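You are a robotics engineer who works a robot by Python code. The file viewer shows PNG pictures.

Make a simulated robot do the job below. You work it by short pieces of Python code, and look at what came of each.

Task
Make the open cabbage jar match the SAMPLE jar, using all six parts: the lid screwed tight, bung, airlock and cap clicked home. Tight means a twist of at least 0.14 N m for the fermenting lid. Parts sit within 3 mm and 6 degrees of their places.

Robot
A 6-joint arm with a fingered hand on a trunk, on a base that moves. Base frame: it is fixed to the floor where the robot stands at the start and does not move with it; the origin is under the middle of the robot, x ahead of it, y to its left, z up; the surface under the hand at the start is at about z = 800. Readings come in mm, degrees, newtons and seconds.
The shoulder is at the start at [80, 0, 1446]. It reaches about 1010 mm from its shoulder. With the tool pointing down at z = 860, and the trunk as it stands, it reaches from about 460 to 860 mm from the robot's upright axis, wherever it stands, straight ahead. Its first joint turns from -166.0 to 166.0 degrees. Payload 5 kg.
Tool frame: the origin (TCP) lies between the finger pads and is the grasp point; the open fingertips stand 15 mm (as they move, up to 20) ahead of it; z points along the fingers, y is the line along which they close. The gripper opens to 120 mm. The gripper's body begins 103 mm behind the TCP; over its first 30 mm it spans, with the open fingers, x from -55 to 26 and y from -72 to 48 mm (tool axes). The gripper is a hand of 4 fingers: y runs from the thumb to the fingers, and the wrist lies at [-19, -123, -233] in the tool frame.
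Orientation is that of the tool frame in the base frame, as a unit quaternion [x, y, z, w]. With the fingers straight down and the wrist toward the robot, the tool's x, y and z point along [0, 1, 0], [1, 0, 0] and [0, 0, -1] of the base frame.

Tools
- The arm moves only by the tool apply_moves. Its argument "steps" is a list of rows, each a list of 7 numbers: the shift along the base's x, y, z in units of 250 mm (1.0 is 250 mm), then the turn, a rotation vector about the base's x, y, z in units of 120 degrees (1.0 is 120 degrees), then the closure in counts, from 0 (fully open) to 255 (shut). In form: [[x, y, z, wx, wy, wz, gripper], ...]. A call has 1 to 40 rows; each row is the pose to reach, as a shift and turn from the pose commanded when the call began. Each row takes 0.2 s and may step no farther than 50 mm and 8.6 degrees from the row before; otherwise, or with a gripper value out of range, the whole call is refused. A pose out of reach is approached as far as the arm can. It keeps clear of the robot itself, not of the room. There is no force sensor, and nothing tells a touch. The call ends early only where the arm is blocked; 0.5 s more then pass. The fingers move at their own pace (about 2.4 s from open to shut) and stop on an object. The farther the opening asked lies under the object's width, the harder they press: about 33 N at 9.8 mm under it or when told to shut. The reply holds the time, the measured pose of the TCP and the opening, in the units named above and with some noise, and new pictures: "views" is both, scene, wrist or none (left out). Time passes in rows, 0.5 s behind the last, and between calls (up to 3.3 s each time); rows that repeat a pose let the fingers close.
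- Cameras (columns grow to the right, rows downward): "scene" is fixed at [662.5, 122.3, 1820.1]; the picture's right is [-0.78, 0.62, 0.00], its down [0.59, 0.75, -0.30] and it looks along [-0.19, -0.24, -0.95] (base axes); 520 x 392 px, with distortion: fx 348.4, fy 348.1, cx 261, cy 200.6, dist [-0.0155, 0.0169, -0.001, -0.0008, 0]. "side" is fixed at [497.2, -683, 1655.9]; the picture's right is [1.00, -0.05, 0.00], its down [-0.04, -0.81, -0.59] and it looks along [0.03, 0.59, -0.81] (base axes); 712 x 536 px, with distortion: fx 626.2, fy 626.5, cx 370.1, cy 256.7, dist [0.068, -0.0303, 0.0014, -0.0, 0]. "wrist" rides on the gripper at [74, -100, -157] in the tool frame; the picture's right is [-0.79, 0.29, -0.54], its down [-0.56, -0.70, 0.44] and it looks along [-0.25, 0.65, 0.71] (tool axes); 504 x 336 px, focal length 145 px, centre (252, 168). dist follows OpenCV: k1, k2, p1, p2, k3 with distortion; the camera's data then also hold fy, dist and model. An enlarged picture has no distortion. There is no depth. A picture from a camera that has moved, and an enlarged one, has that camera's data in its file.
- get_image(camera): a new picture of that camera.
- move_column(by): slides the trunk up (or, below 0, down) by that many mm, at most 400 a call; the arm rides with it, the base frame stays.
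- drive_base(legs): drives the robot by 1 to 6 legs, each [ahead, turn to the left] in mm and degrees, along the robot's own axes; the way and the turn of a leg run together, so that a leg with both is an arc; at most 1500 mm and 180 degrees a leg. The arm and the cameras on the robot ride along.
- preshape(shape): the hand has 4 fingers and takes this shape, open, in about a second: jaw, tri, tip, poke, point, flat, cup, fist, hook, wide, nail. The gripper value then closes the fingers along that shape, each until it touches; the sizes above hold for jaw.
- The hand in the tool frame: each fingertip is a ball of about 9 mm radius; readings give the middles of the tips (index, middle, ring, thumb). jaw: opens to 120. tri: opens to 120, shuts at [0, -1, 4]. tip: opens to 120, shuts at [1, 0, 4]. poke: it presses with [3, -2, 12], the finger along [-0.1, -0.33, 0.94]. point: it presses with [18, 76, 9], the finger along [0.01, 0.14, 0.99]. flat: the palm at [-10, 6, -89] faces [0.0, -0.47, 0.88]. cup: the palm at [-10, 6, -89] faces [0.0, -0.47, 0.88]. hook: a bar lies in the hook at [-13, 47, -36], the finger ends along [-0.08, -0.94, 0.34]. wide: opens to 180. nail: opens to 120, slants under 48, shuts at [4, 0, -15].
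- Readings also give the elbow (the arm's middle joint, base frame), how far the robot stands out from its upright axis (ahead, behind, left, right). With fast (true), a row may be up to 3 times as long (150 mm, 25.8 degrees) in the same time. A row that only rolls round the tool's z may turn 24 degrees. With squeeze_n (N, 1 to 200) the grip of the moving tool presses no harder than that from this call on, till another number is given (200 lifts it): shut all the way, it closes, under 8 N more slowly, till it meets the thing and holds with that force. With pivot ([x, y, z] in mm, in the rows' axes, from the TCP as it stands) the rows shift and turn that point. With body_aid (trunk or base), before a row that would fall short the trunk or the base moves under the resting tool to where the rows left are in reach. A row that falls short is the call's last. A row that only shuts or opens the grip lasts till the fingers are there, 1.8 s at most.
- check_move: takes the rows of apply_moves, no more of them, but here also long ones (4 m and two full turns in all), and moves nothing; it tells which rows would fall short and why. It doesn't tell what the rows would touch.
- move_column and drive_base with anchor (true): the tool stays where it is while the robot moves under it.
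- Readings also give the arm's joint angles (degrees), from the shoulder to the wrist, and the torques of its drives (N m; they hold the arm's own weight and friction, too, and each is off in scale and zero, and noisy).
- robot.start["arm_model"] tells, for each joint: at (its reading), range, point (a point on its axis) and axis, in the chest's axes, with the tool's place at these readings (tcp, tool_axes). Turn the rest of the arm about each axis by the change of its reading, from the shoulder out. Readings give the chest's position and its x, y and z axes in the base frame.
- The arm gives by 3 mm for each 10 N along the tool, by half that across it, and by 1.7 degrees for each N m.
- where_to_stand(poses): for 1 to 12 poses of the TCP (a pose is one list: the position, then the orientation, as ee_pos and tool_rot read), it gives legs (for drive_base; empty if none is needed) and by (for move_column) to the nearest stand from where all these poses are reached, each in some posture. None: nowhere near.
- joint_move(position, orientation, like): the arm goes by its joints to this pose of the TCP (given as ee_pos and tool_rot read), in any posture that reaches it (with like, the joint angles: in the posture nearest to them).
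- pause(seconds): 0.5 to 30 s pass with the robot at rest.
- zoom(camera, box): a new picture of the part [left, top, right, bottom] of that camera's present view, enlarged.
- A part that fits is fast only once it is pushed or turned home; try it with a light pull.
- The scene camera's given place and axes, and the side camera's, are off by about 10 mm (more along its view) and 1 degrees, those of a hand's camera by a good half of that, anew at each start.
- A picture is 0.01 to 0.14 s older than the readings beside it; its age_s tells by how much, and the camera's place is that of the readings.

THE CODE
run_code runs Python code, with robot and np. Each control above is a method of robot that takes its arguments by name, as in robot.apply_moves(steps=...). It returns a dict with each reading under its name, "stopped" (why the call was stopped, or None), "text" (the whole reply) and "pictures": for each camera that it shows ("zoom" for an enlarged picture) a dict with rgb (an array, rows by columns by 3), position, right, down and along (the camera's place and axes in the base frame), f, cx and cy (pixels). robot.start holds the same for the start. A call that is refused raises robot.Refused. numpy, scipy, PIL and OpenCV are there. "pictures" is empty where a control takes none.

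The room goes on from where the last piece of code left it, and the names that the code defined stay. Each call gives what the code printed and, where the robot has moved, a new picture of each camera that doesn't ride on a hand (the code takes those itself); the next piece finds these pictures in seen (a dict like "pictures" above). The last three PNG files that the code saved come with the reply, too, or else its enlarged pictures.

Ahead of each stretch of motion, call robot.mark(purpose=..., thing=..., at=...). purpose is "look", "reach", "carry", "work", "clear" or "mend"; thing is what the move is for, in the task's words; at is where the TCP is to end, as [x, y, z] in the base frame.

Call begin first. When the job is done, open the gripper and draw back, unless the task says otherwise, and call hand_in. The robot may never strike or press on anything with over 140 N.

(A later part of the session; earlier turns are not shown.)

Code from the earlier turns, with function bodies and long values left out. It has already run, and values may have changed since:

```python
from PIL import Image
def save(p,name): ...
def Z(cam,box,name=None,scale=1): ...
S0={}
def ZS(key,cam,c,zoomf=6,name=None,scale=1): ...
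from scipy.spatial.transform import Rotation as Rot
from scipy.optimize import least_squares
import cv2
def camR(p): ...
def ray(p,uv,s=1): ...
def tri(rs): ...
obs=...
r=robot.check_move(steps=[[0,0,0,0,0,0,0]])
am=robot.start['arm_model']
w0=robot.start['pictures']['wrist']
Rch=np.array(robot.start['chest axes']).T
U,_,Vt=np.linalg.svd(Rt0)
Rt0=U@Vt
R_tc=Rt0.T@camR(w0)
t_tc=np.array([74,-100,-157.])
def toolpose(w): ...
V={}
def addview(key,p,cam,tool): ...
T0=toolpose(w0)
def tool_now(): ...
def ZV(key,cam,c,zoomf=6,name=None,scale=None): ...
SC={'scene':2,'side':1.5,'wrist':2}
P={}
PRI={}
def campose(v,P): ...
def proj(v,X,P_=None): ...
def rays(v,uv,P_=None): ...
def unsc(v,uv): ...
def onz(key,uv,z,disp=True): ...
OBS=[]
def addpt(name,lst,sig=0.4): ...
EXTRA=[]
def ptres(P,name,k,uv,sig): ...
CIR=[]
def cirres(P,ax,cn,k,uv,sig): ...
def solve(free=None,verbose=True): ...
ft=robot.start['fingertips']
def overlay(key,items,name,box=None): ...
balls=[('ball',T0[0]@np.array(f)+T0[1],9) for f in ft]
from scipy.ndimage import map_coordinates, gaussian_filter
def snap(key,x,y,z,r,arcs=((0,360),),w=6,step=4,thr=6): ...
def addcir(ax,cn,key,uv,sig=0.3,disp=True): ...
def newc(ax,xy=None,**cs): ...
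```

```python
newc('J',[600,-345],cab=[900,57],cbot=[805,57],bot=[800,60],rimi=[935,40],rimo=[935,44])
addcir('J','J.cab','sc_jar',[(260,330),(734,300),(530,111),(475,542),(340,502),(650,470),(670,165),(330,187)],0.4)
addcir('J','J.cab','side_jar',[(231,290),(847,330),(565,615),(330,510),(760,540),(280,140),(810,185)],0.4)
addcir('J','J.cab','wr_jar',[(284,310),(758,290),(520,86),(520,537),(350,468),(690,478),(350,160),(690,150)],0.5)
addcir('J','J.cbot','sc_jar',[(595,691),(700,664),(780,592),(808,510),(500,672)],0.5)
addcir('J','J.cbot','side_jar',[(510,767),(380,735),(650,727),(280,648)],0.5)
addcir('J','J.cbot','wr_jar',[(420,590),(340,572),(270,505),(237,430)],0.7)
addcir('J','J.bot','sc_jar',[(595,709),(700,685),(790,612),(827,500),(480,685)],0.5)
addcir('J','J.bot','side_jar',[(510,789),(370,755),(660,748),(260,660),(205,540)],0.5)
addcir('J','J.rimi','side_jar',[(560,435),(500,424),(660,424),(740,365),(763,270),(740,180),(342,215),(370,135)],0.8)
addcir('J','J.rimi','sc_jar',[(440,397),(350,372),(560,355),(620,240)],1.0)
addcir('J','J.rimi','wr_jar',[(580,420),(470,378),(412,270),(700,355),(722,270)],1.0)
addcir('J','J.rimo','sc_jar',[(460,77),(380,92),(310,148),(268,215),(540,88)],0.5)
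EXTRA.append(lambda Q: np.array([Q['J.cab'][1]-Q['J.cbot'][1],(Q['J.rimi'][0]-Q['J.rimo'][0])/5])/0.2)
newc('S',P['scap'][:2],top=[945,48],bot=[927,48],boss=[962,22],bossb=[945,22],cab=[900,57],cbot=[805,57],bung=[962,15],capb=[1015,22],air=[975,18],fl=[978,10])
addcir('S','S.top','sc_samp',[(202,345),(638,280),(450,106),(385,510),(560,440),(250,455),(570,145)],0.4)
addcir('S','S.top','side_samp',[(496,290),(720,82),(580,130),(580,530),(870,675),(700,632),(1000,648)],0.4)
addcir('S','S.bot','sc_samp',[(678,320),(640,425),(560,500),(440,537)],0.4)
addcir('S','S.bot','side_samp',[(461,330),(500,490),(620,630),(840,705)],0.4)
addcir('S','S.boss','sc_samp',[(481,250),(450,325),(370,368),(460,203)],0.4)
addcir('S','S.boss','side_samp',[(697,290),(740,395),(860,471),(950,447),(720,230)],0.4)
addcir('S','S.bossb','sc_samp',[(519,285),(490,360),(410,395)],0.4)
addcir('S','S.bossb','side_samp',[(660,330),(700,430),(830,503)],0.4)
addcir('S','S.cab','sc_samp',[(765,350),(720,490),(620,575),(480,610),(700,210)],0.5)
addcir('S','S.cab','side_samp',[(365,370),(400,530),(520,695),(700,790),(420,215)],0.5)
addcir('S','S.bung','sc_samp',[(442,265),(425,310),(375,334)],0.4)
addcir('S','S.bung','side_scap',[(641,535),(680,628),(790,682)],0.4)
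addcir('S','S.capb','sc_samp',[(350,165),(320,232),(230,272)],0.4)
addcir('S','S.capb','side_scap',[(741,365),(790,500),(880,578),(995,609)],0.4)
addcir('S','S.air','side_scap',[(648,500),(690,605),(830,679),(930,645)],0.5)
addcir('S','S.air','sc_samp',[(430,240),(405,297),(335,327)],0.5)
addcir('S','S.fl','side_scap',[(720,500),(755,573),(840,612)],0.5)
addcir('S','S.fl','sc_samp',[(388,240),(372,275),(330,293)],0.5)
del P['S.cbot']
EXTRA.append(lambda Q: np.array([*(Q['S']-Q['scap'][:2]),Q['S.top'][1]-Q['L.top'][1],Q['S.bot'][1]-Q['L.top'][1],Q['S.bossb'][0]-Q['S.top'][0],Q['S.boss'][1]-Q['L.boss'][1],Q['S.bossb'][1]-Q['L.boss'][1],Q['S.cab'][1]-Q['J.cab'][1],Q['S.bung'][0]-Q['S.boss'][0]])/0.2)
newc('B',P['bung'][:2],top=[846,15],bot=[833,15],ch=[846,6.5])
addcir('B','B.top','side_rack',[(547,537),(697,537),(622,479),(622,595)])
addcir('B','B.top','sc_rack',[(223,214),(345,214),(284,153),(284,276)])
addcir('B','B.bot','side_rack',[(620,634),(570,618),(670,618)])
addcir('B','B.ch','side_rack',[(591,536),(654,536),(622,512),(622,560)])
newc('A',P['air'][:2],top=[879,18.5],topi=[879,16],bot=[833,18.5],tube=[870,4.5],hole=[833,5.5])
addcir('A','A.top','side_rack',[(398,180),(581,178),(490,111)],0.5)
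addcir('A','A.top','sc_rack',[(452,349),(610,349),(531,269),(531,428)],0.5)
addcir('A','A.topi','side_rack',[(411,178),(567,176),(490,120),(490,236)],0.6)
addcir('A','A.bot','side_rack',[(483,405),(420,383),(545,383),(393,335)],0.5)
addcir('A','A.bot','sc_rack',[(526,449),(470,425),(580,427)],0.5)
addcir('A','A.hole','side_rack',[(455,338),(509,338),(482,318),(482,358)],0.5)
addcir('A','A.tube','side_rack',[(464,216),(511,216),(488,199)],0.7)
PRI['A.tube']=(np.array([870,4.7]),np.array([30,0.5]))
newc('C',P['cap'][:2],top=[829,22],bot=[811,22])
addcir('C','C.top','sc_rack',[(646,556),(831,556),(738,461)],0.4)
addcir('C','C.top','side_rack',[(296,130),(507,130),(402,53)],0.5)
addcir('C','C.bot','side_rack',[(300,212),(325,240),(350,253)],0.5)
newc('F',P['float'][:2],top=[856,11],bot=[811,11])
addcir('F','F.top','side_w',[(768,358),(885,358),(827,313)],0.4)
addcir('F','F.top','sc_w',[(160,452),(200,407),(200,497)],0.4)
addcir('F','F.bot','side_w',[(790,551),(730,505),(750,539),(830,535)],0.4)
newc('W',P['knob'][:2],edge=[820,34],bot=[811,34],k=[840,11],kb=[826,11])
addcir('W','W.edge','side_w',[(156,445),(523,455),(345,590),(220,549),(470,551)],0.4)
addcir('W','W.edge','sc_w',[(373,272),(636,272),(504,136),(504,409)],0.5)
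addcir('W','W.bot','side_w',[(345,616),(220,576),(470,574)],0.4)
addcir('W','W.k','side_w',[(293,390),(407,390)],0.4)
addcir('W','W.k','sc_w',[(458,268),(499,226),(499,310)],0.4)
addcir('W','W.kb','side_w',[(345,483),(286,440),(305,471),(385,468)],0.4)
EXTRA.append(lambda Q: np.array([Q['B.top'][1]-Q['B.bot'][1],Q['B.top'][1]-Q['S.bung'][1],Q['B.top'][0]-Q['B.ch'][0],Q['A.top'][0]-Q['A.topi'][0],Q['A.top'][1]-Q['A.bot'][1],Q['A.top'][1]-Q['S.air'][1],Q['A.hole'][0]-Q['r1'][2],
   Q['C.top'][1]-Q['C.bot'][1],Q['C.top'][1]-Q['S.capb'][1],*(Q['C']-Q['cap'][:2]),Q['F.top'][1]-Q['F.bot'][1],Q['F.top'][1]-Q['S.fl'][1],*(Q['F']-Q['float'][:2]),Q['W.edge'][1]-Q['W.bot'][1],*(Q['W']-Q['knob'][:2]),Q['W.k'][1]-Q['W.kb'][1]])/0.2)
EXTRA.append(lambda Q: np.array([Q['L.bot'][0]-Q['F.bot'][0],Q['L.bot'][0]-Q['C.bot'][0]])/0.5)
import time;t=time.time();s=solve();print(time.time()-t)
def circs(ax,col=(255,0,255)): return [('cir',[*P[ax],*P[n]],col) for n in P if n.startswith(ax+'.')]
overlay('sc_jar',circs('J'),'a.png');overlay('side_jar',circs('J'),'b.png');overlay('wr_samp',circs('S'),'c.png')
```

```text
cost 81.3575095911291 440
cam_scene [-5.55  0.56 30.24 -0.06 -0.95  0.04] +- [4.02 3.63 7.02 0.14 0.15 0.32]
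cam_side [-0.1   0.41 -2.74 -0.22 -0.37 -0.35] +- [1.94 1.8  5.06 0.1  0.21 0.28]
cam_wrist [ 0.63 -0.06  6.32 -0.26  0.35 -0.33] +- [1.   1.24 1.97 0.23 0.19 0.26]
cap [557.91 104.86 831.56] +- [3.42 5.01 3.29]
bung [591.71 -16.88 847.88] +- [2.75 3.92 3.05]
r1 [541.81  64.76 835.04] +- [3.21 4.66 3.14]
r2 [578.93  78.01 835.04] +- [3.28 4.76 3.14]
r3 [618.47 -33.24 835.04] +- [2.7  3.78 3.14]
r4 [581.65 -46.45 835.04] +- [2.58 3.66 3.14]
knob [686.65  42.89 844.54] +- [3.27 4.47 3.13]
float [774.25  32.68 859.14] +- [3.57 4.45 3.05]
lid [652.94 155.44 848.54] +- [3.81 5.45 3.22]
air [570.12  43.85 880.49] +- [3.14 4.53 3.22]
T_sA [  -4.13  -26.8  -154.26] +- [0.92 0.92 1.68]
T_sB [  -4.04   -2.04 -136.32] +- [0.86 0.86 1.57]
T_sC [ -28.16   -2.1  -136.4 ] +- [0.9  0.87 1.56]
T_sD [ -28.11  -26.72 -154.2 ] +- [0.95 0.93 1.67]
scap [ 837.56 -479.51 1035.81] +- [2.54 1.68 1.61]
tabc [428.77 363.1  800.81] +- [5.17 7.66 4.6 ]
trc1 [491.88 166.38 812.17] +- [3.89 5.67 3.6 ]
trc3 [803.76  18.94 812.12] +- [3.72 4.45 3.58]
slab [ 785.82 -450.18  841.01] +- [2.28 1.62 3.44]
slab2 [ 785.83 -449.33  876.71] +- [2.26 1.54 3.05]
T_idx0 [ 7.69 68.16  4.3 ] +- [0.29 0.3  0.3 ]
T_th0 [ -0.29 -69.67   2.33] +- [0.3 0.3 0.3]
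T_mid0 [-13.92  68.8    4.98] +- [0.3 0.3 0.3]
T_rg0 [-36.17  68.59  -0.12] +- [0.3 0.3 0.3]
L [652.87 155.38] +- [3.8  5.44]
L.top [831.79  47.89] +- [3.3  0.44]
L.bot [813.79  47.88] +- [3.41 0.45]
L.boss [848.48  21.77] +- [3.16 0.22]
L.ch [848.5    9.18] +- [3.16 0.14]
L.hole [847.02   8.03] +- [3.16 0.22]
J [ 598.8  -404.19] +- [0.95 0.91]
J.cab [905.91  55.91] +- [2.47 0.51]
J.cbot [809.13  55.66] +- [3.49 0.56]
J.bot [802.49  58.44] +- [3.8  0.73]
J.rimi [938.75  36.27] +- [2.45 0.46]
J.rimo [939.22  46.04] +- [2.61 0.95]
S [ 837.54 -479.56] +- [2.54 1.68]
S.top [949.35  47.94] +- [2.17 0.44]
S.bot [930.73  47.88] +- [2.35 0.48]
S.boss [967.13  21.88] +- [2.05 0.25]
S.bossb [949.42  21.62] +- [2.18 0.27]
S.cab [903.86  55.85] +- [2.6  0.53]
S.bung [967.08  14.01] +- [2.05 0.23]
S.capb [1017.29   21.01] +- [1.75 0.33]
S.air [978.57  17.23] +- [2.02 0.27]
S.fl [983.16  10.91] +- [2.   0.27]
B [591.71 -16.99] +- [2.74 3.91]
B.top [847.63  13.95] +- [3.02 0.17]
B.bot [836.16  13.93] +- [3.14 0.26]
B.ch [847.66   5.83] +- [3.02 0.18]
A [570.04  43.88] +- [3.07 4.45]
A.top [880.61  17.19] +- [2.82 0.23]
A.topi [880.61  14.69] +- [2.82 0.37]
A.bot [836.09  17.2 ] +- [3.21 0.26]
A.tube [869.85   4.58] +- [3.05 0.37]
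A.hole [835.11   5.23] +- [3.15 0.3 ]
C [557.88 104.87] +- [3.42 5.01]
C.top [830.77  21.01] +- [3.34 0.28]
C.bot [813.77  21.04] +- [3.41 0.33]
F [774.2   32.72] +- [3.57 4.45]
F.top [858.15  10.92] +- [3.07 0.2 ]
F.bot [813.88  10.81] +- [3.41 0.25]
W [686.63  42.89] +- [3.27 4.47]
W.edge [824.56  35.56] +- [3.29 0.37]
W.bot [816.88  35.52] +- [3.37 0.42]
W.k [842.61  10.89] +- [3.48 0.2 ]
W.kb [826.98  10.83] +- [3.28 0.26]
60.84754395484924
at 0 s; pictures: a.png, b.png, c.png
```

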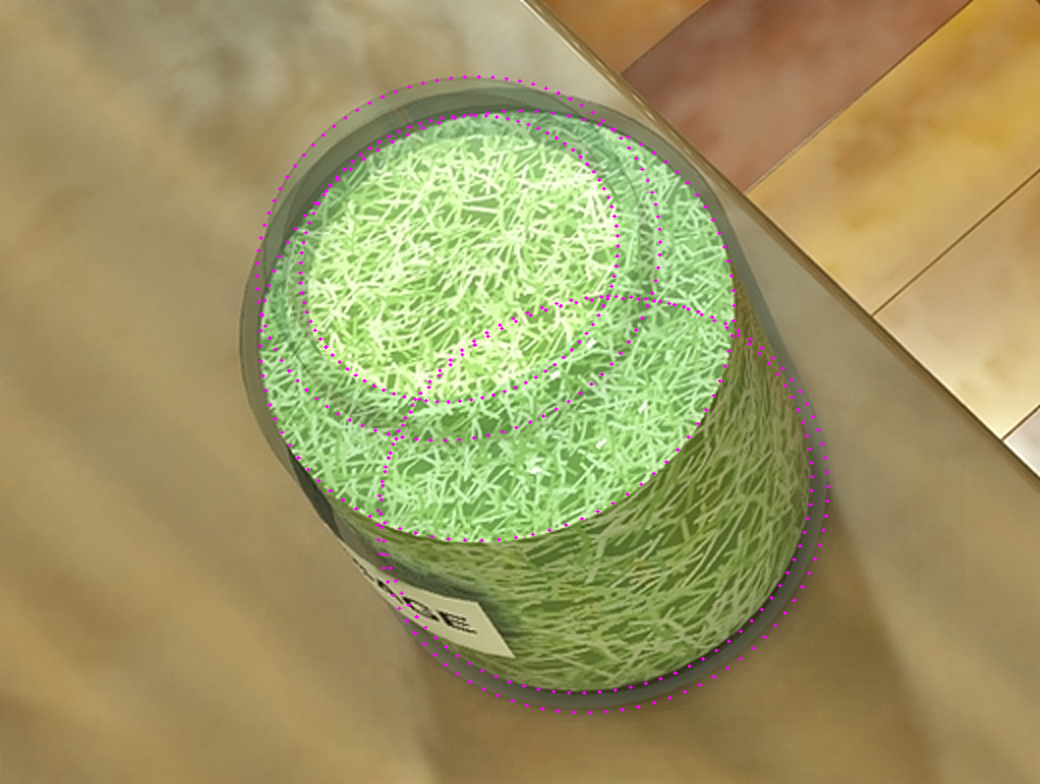

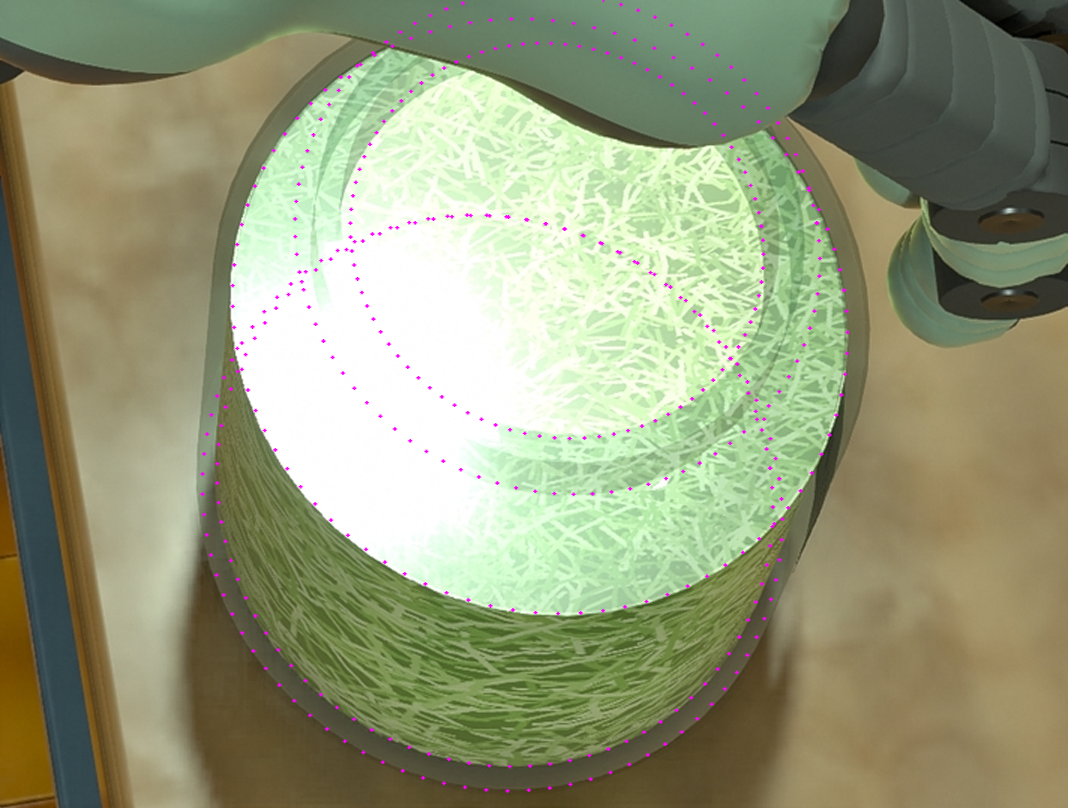

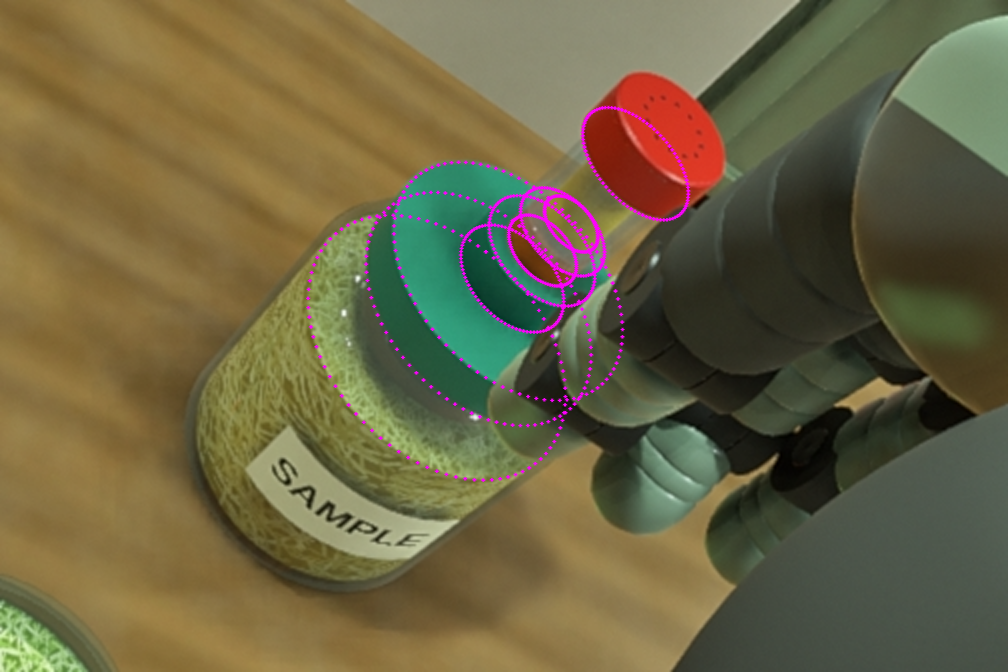

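```python
AX=np.array(am['axis']);PT=np.array(am['point']);Q0=np.array(am['at']);RG=np.array(am['range'])
TCP0=np.array(am['tcp']);TR0=np.array(am['tool_axes']).T
def fk(q,chest=np.array([0,-0.5,1445.4]),pts=False):
    R=np.eye(3);t=np.zeros(3);out=[]
    for i in range(7):
        out.append(R@PT[i]+t+chest)
        if i==2: continue
        Ri=Rot.from_rotvec(AX[i]/np.linalg.norm(AX[i])*np.radians(q[i]-Q0[i])).as_matrix()
        t=t+R@(PT[i]-Ri@PT[i]);R=R@Ri
    if pts: return out
    return R@TR0,R@TCP0+t+chest
Rd=np.array([[0,1,0],[1,0,0],[0,0,-1.]])
def Ry(yaw): return Rot.from_euler('z',yaw,degrees=True).as_matrix()@Rd
def ik(p,R,q0,dz=0):
    ch=np.array([0,-0.5,1445.4+dz]); id_=[0,1,3,4,5,6]
    def f(x):
        q=np.zeros(7);q[id_]=x; Rr,pp=fk(q,ch)
        return np.r_[pp-p,300*Rot.from_matrix(Rr@R.T).as_rotvec()]
    s=least_squares(f,np.array(q0)[id_]); q=np.zeros(7);q[id_]=s.x
    return q,np.linalg.norm(s.fun)
for dz in (0,-150,115):
    print('dz',dz)
    for sg in (1,-1):
        q=Q0.copy()
        for yaw in range(0,sg*200,sg*15):
            q,e=ik(np.array([599,-404,960.]),Ry(yaw),q,dz)
            ok=e<1 and all(RG[i,0]<=q[i]<=RG[i,1] for i in (0,1,3,4,5,6))
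            print(yaw,q.round(0),round(e,1),ok)
            if not ok: break
```

```text
dz 0
0 [ 47.  32.   0.  78.  26. -83. -44.] 0.0 True
15 [ 48.  36.   0.  69.  33. -87. -59.] 0.0 True
30 [ 49.  42.   0.  59.  36. -92. -75.] 0.0 True
45 [ 49.  49.   0.  46.  37. -96. -90.] 0.0 True
60 [  48.   60.    0.   23.   35.  -94. -109.] 0.0 True
75 [  46.   65.    0.   12.   31.  -95. -123.] 16.8 False
0 [ 47.  32.   0.  78.  26. -83. -44.] 0.0 True
-15 [ 45.  28.   0.  84.  18. -79. -28.] 0.0 True
-30 [ 42.  26.   0.  87.   7. -77. -11.] 0.0 True
-45 [ 38.  25.   0.  89.  -4. -77.   6.] 0.0 True
-60 [ 35.  25.   0.  88. -15. -79.  23.] 0.0 True
-75 [ 32.  27.   0.  85. -24. -84.  40.] 0.0 True
-90 [ 29.  31.   0.  79. -32. -90.  55.] 0.0 True
-105 [ 28.  35.   0.  72. -36. -96.  70.] 0.0 True
-120 [  27.   40.    0.   62.  -38. -101.   85.] 0.0 True
-135 [  27.   47.    0.   49.  -36. -106.  101.] 0.0 True
-150 [  28.   56.    0.   31.  -32. -106.  118.] 0.0 True
-165 [  29.   65.    0.   12.  -26. -103.  136.] 12.3 False
dz -150
0 [  47.   40.    0.   89.   27. -101.  -35.] 0.0 True
15 [  48.   44.    0.   82.   34. -104.  -49.] 0.0 True
30 [  49.   48.    0.   73.   38. -108.  -62.] 0.0 True
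45 [  49.   53.    0.   62.   40. -112.  -77.] 0.0 True
60 [  48.   59.    0.   50.   39. -115.  -92.] 0.0 False
0 [  47.   40.    0.   89.   27. -101.  -35.] 0.0 True
-15 [ 45.  37.   0.  95.  18. -98. -22.] 0.0 True
-30 [ 42.  35.   0.  98.   7. -97.  -8.] 0.0 True
-45 [ 38.  35.   0. 100.  -4. -98.   5.] 0.0 True
-60 [ 35.  35.   0.  99. -15. -99.  18.] 0.0 True
-75 [  32.   37.    0.   96.  -25. -102.   31.] 0.0 True
-90 [  29.   39.    0.   91.  -33. -107.   44.] 0.0 True
-105 [  28.   43.    0.   84.  -39. -112.   58.] 0.0 True
-120 [  27.   47.    0.   75.  -42. -117.   72.] 0.0 False
dz 115
0 [ 47.  30.   0.  60.  29. -66. -53.] 0.0 True
15 [ 48.  36.   0.  50.  35. -71. -70.] 0.0 True
30 [ 49.  45.   0.  33.  38. -74. -88.] 0.0 True
45 [  48.   56.    0.   12.   39.  -73. -107.] 12.4 False
0 [ 47.  30.   0.  60.  29. -66. -53.] 0.0 True
-15 [ 45.  26.   0.  67.  20. -62. -34.] 0.0 True
-30 [ 42.  23.   0.  71.   8. -59. -14.] 0.0 True
-45 [ 38.  22.   0.  73.  -5. -59.   8.] 0.0 True
-60 [ 35.  23.   0.  72. -17. -62.  29.] 0.0 True
-75 [ 32.  25.   0.  68. -27. -67.  48.] 0.0 True
-90 [ 29.  29.   0.  62. -33. -74.  65.] 0.0 True
-105 [ 28.  35.   0.  53. -37. -80.  81.] 0.0 True
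-120 [ 27.  43.   0.  38. -37. -84.  98.] 0.0 True
-135 [ 27.  56.   0.  12. -35. -81. 118.] 7.0 False
at 0 s; pictures: none, as the robot has not moved
```

```python
robot.mark(purpose='reach',thing='weight',at=[687,43,842])
r=robot.preshape(shape='tri'); print(r['text'])
T1=tool_now(); print(T1)
ZV('sc_h1','scene',(140,70),4,'a.png');ZV('wr_h1','wrist',(275,205),2.2,'b.png');ZV('side_h1','side',(437,400),3,'c.png');
```

```text
t: 0.9
ee_pos: [558.0, -447.4, 1119.7]
tool_rot: [0.707, 0.707, 0.0, 0.001]
grip_width: 118.5
shape: tri
fingertips: [[11.1, 67.9, 4.4], [-10.7, 68.7, 5.0], [-32.4, -8.2, -63.4], [0.3, -69.3, 2.0]]
joint angles: [52.8, 41.5, 0.0, 87.9, 29.5, -103.0, -39.3]
joint torques: [0.32, 26.64, 1.48, 9.15, 0.87, 0.86, 0.01]
elbow: [258.7, -238.9, 1167.6]
trunk travel left (down, up): [-725.0, 115.0]
robot x, y, heading: [-1.7, 2.8, -0.0]
stands out: [649.0, 296.0, 338.0, 522.0]
chest position: [-0.1, -0.6, 1445.4]
chest axes: [[1.0, 0.0, 0.0], [0.0, 1.0, 0.0002], [0.0, -0.0002, 1.0]]
(array([[ 0.,  1., -0.],
       [ 1., -0., -0.],
       [-0., -0., -1.]]), array([ 556.86, -447.6 , 1117.72]))
at 1 s; pictures: scene, side, a.png, b.png, c.png
```

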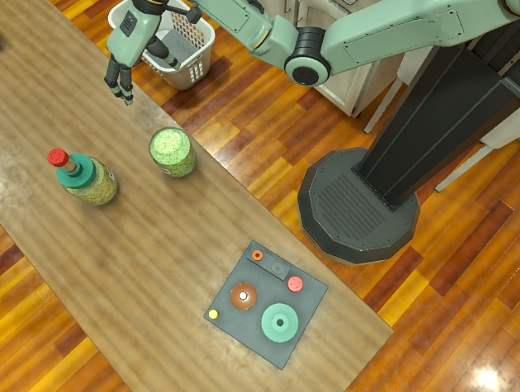

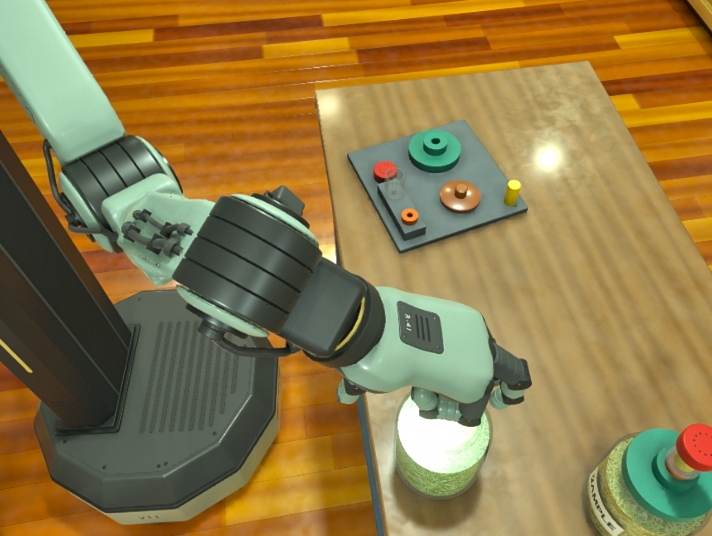

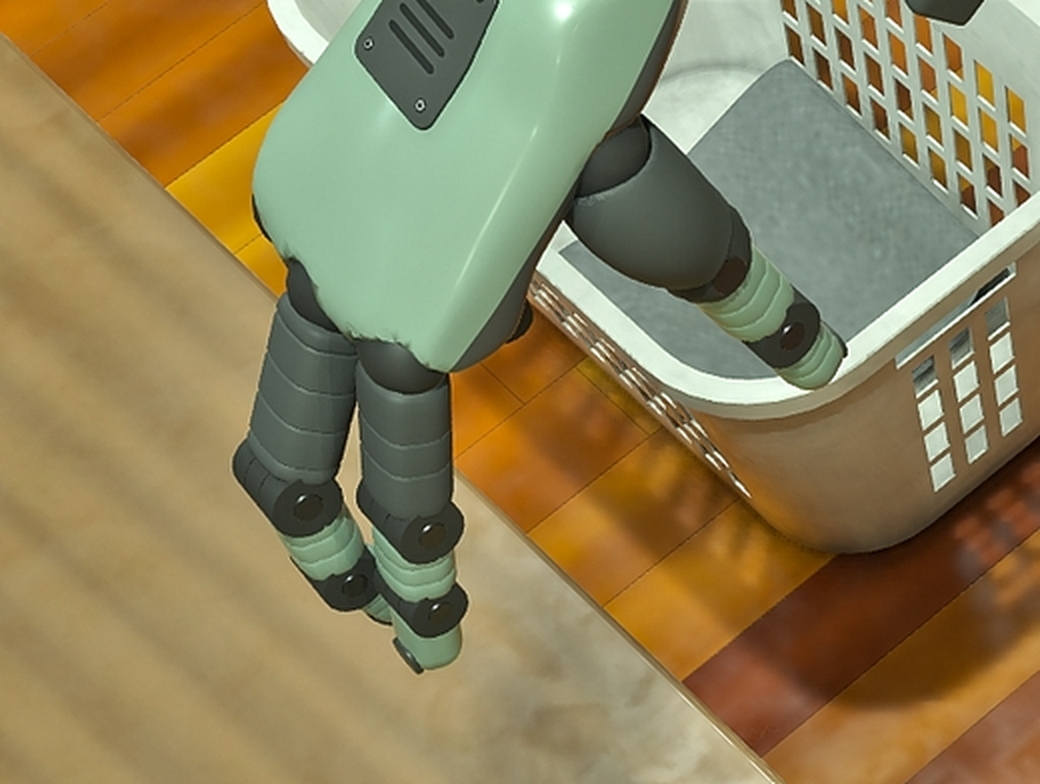

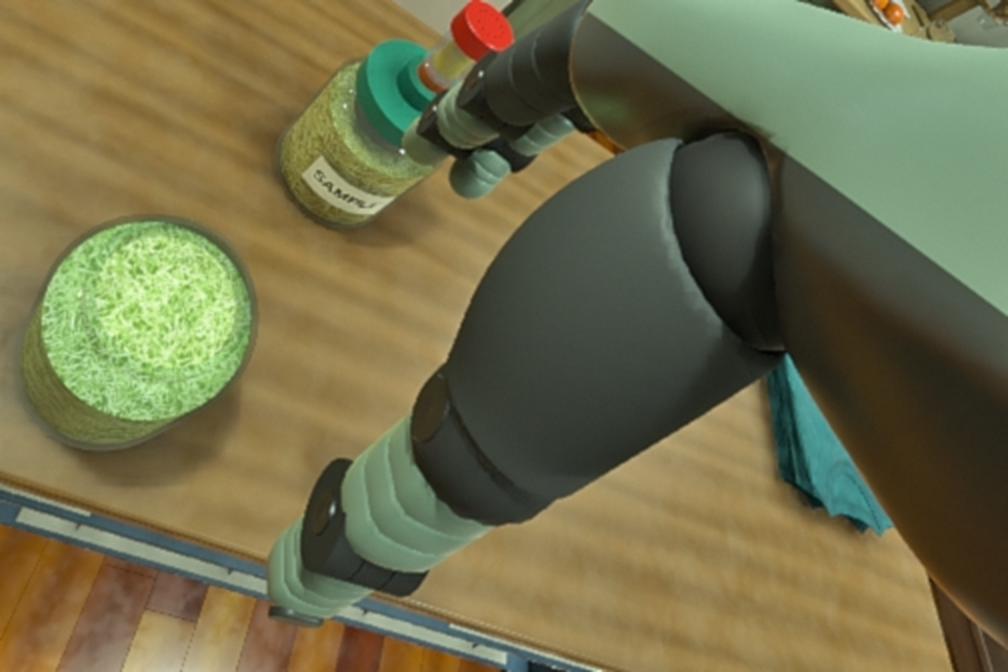

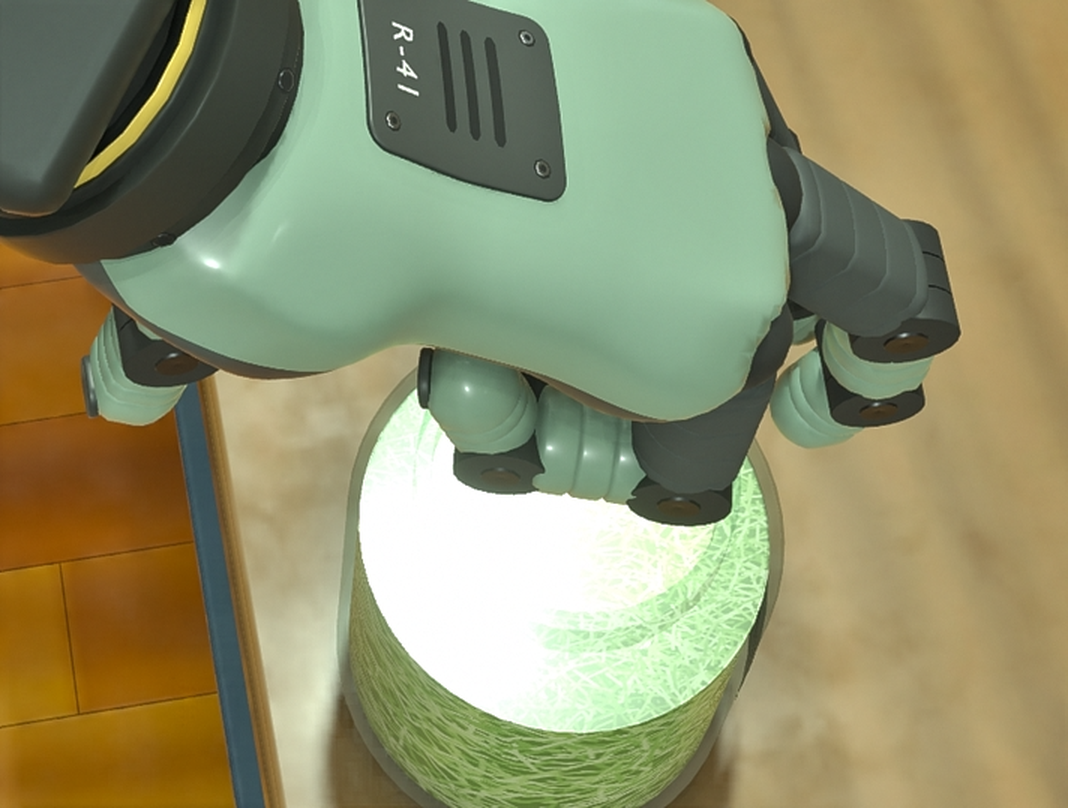

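```python
from scipy.interpolate import PchipInterpolator, CubicSpline
CMD={'p':np.array([556.9,-447.6,1118.5]),'R':Rt0.copy(),'g':0}
LOG=[]
def G(w): return float(np.clip(255*(1-w/120),0,255))
def rows_from(poses):
    out=[]
    for p,R,g in poses:
        out.append([*((np.array(p)-CMD['p'])/250),*(np.degrees(Rot.from_matrix(R@CMD['R'].T).as_rotvec())/120),float(g)])
    return out
def send(poses,show=True,**kw):
    rows=rows_from(poses)
    r=robot.apply_moves(steps=rows,**kw)
    CMD['p']=np.array(poses[-1][0],float);CMD['R']=poses[-1][1].copy();CMD['g']=poses[-1][2]
    T=tool_now(); LOG.append((dict(CMD),r,T))
    if show: report(r,T)
    return r
def report(r,T):
    print('t',r['t'],'stopped',r['stopped'],'cmd',CMD['p'],'meas',T[1],'d',T[1]-CMD['p'],'drot',np.degrees(Rot.from_matrix(T[0]@CMD['R'].T).as_rotvec()),'ee',r['ee_pos'])
    print('  w',r['grip_width'],'tips',r['fingertips'],'q',r['joint angles'],'tq',r['joint torques'],'chest',r['chest position'])
    if r['stopped']: print(r['text'])
def bez(pts,n=400):
    pts=np.array(pts,float); t=np.linspace(0,1,n)[:,None,None]; X=np.repeat(pts[None],n,0)
    while X.shape[1]>1: X=(1-t)*X[:,:-1]+t*X[:,1:]
    return X[:,0]
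def rounded(pts,rad=40):
    pts=[np.array(p,float) for p in pts]; out=[pts[0][None]]
    for i in range(1,len(pts)-1):
        a,b,c=pts[i-1],pts[i],pts[i+1]; ri=rad[i-1] if hasattr(rad,'__len__') else rad
        la,lc=np.linalg.norm(a-b),np.linalg.norm(c-b)
        ra=min(ri,la*(0.5 if i>1 else 1));rc=min(ri,lc*(0.5 if i<len(pts)-2 else 1))
        out.append(bez([b+(a-b)/la*ra,b,b+(c-b)/lc*rc],40))
    out.append(pts[-1][None]); return np.concatenate(out)
def plan(pts,R1=None,g1=None,rad=40,vmax=42,acc=10,rwin=(0,1),gwin=(0,1),wmax=7.5,n=None,start=None):
    p0,R0,g0=start if start is not None else (CMD['p'],CMD['R'],CMD['g'])
    R1=R0 if R1 is None else R1; g1=g0 if g1 is None else g1
    X=rounded([p0]+list(pts),rad); s=np.r_[0,np.cumsum(np.linalg.norm(np.diff(X,axis=0),axis=1))]; L=s[-1]
    rv=Rot.from_matrix(R1@R0.T).as_rotvec()
    ta=min(vmax/acc,np.sqrt(max(L,1e-6)/acc)); T=ta+L/(acc*ta) if L>1e-6 else 1
    N=int(np.ceil(T)) if n is None else n
    sm=lambda u,w:(lambda x:x*x*(3-2*x))(np.clip((u-w[0])/(w[1]-w[0]),0,1))
    while True:
        tt=np.arange(0,N+1)/N*T
        ss=np.where(tt<ta,0.5*acc*tt**2,np.where(tt>T-ta,L-0.5*acc*(T-tt)**2,0.5*acc*ta**2+acc*ta*(tt-ta))) if L>1e-6 else 0*tt
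        u=np.arange(0,N+1)/N; fr=sm(u,rwin)
        if np.max(np.diff(fr))*np.degrees(np.linalg.norm(rv))<=wmax: break
        N+=1
    return [(np.array([np.interp(ss[i],s,X[:,k]) for k in range(3)]),Rot.from_rotvec(rv*fr[i]).as_matrix()@R0,g0+(g1-g0)*np.clip((u[i]-gwin[0])/(gwin[1]-gwin[0]),0,1)) for i in range(1,N+1)]
ps=plan([[687,43,1000],[687,43,895]],Ry(0),G(52),rad=200,gwin=(0.2,0.9))
print(len(ps),robot.check_move(steps=rows_from(ps))['text'])
robot.mark(purpose='reach',thing='weight',at=[687,43,895])
r=send(ps)
w=robot.get_image(camera='wrist')['pictures']['wrist']
Image.fromarray(w['rgb']).resize((1008,672),Image.LANCZOS).save('c.png')
```

```text
19 every row is in reach
fingertips at the last pose, as now bent (base frame): [[755.0, 54.0, 891.0], [756.0, 32.0, 890.0], [679.0, 10.0, 958.0], [617.0, 43.0, 893.0]]
t 5.2 stopped None cmd [687.  43. 895.] meas [688.23  42.92 894.59] d [ 1.23 -0.08 -0.41] drot [-0.01 -0.04  0.09] ee [688.0, 42.3, 894.5]
  w 49.4 tips [[12.3, 34.8, 4.8], [-11.8, 34.8, 4.5], [-33.6, -7.5, -65.7], [-0.6, -36.6, 4.6]] q [-2.7, 15.9, 0.0, 91.3, -1.7, -70.3, 2.7] tq [1.03, 18.23, 1.47, 11.96, 0.11, 1.3, -0.03] chest [-0.0, -0.3, 1445.4]
at 5 s; pictures: scene, side, c.png
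```

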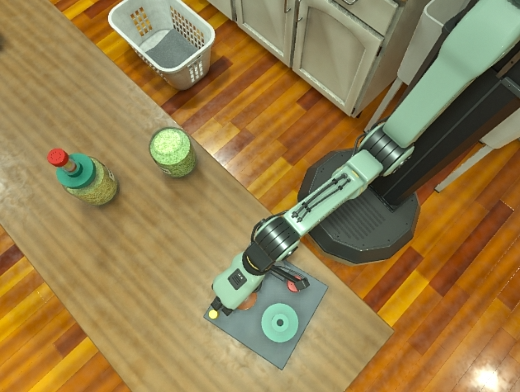

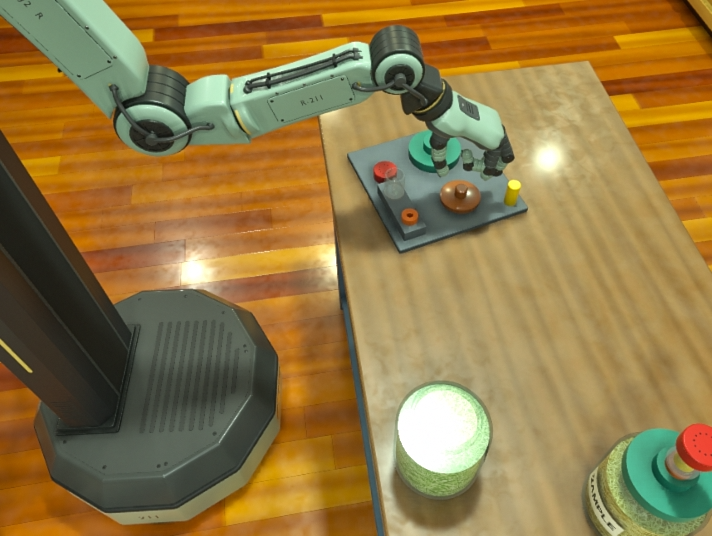

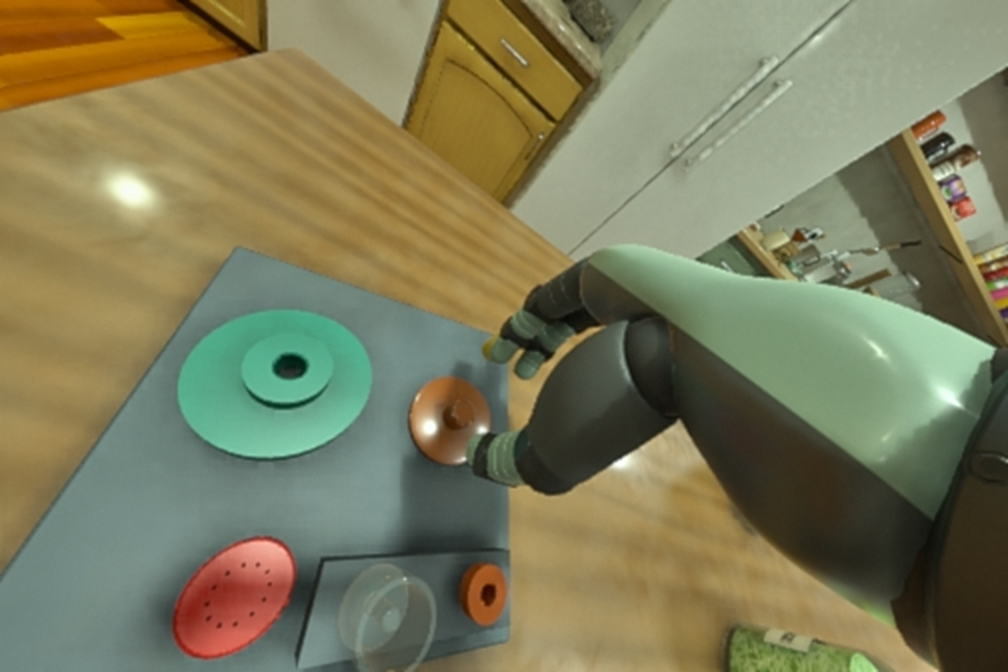

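```python
ZV('wr2_lid','wrist',(160,185),2.4,'a.png');ZV('wr2_rack','wrist',(175,290),2.6,'b.png');ZV('wr2_w','wrist',(245,200),4,'c.png');
```

```text
at 5 s; pictures: a.png, b.png, c.png
```

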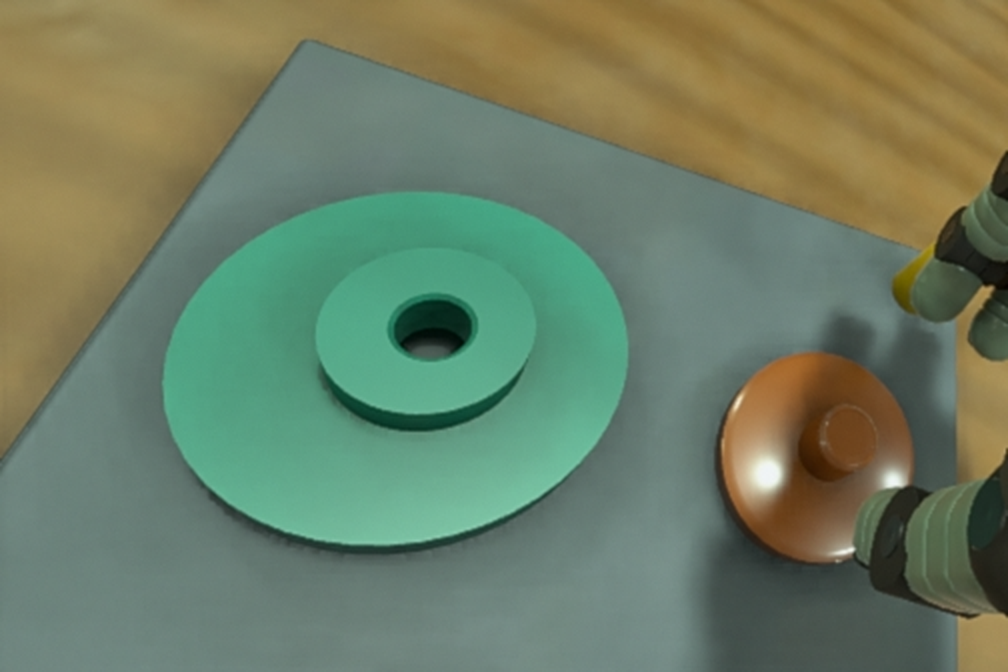

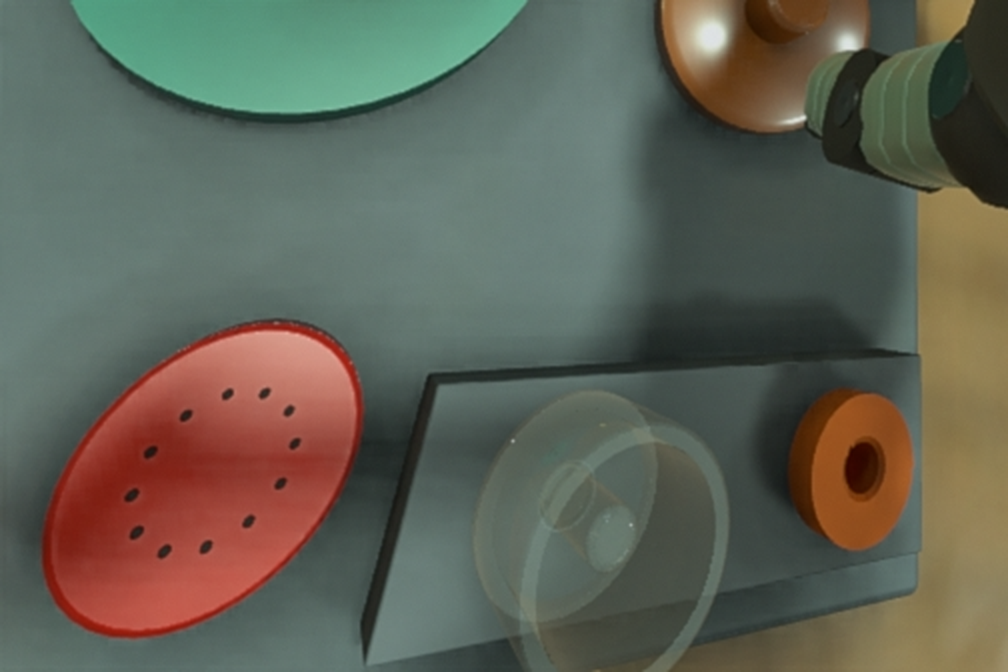

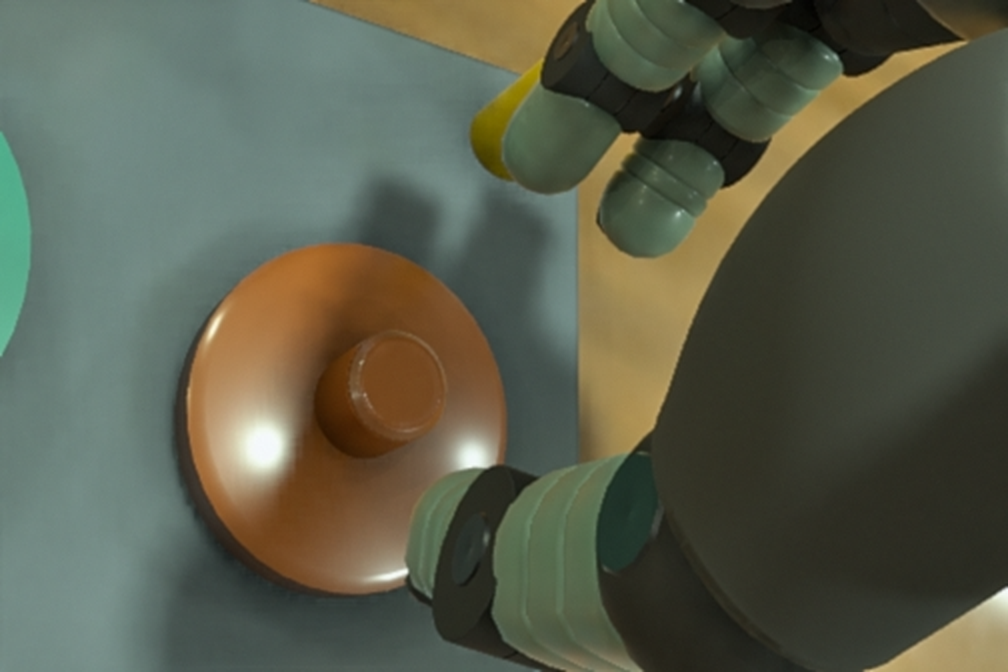

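```python
ZV('sc2_h','scene',(238,290),6,'a.png');ZV('side2_h','side',(472,138),6,'b.png');ZV('side2_jar','side',(443,440),4.3,'c.png');
```

```text
at 5 s; pictures: a.png, b.png, c.png
```

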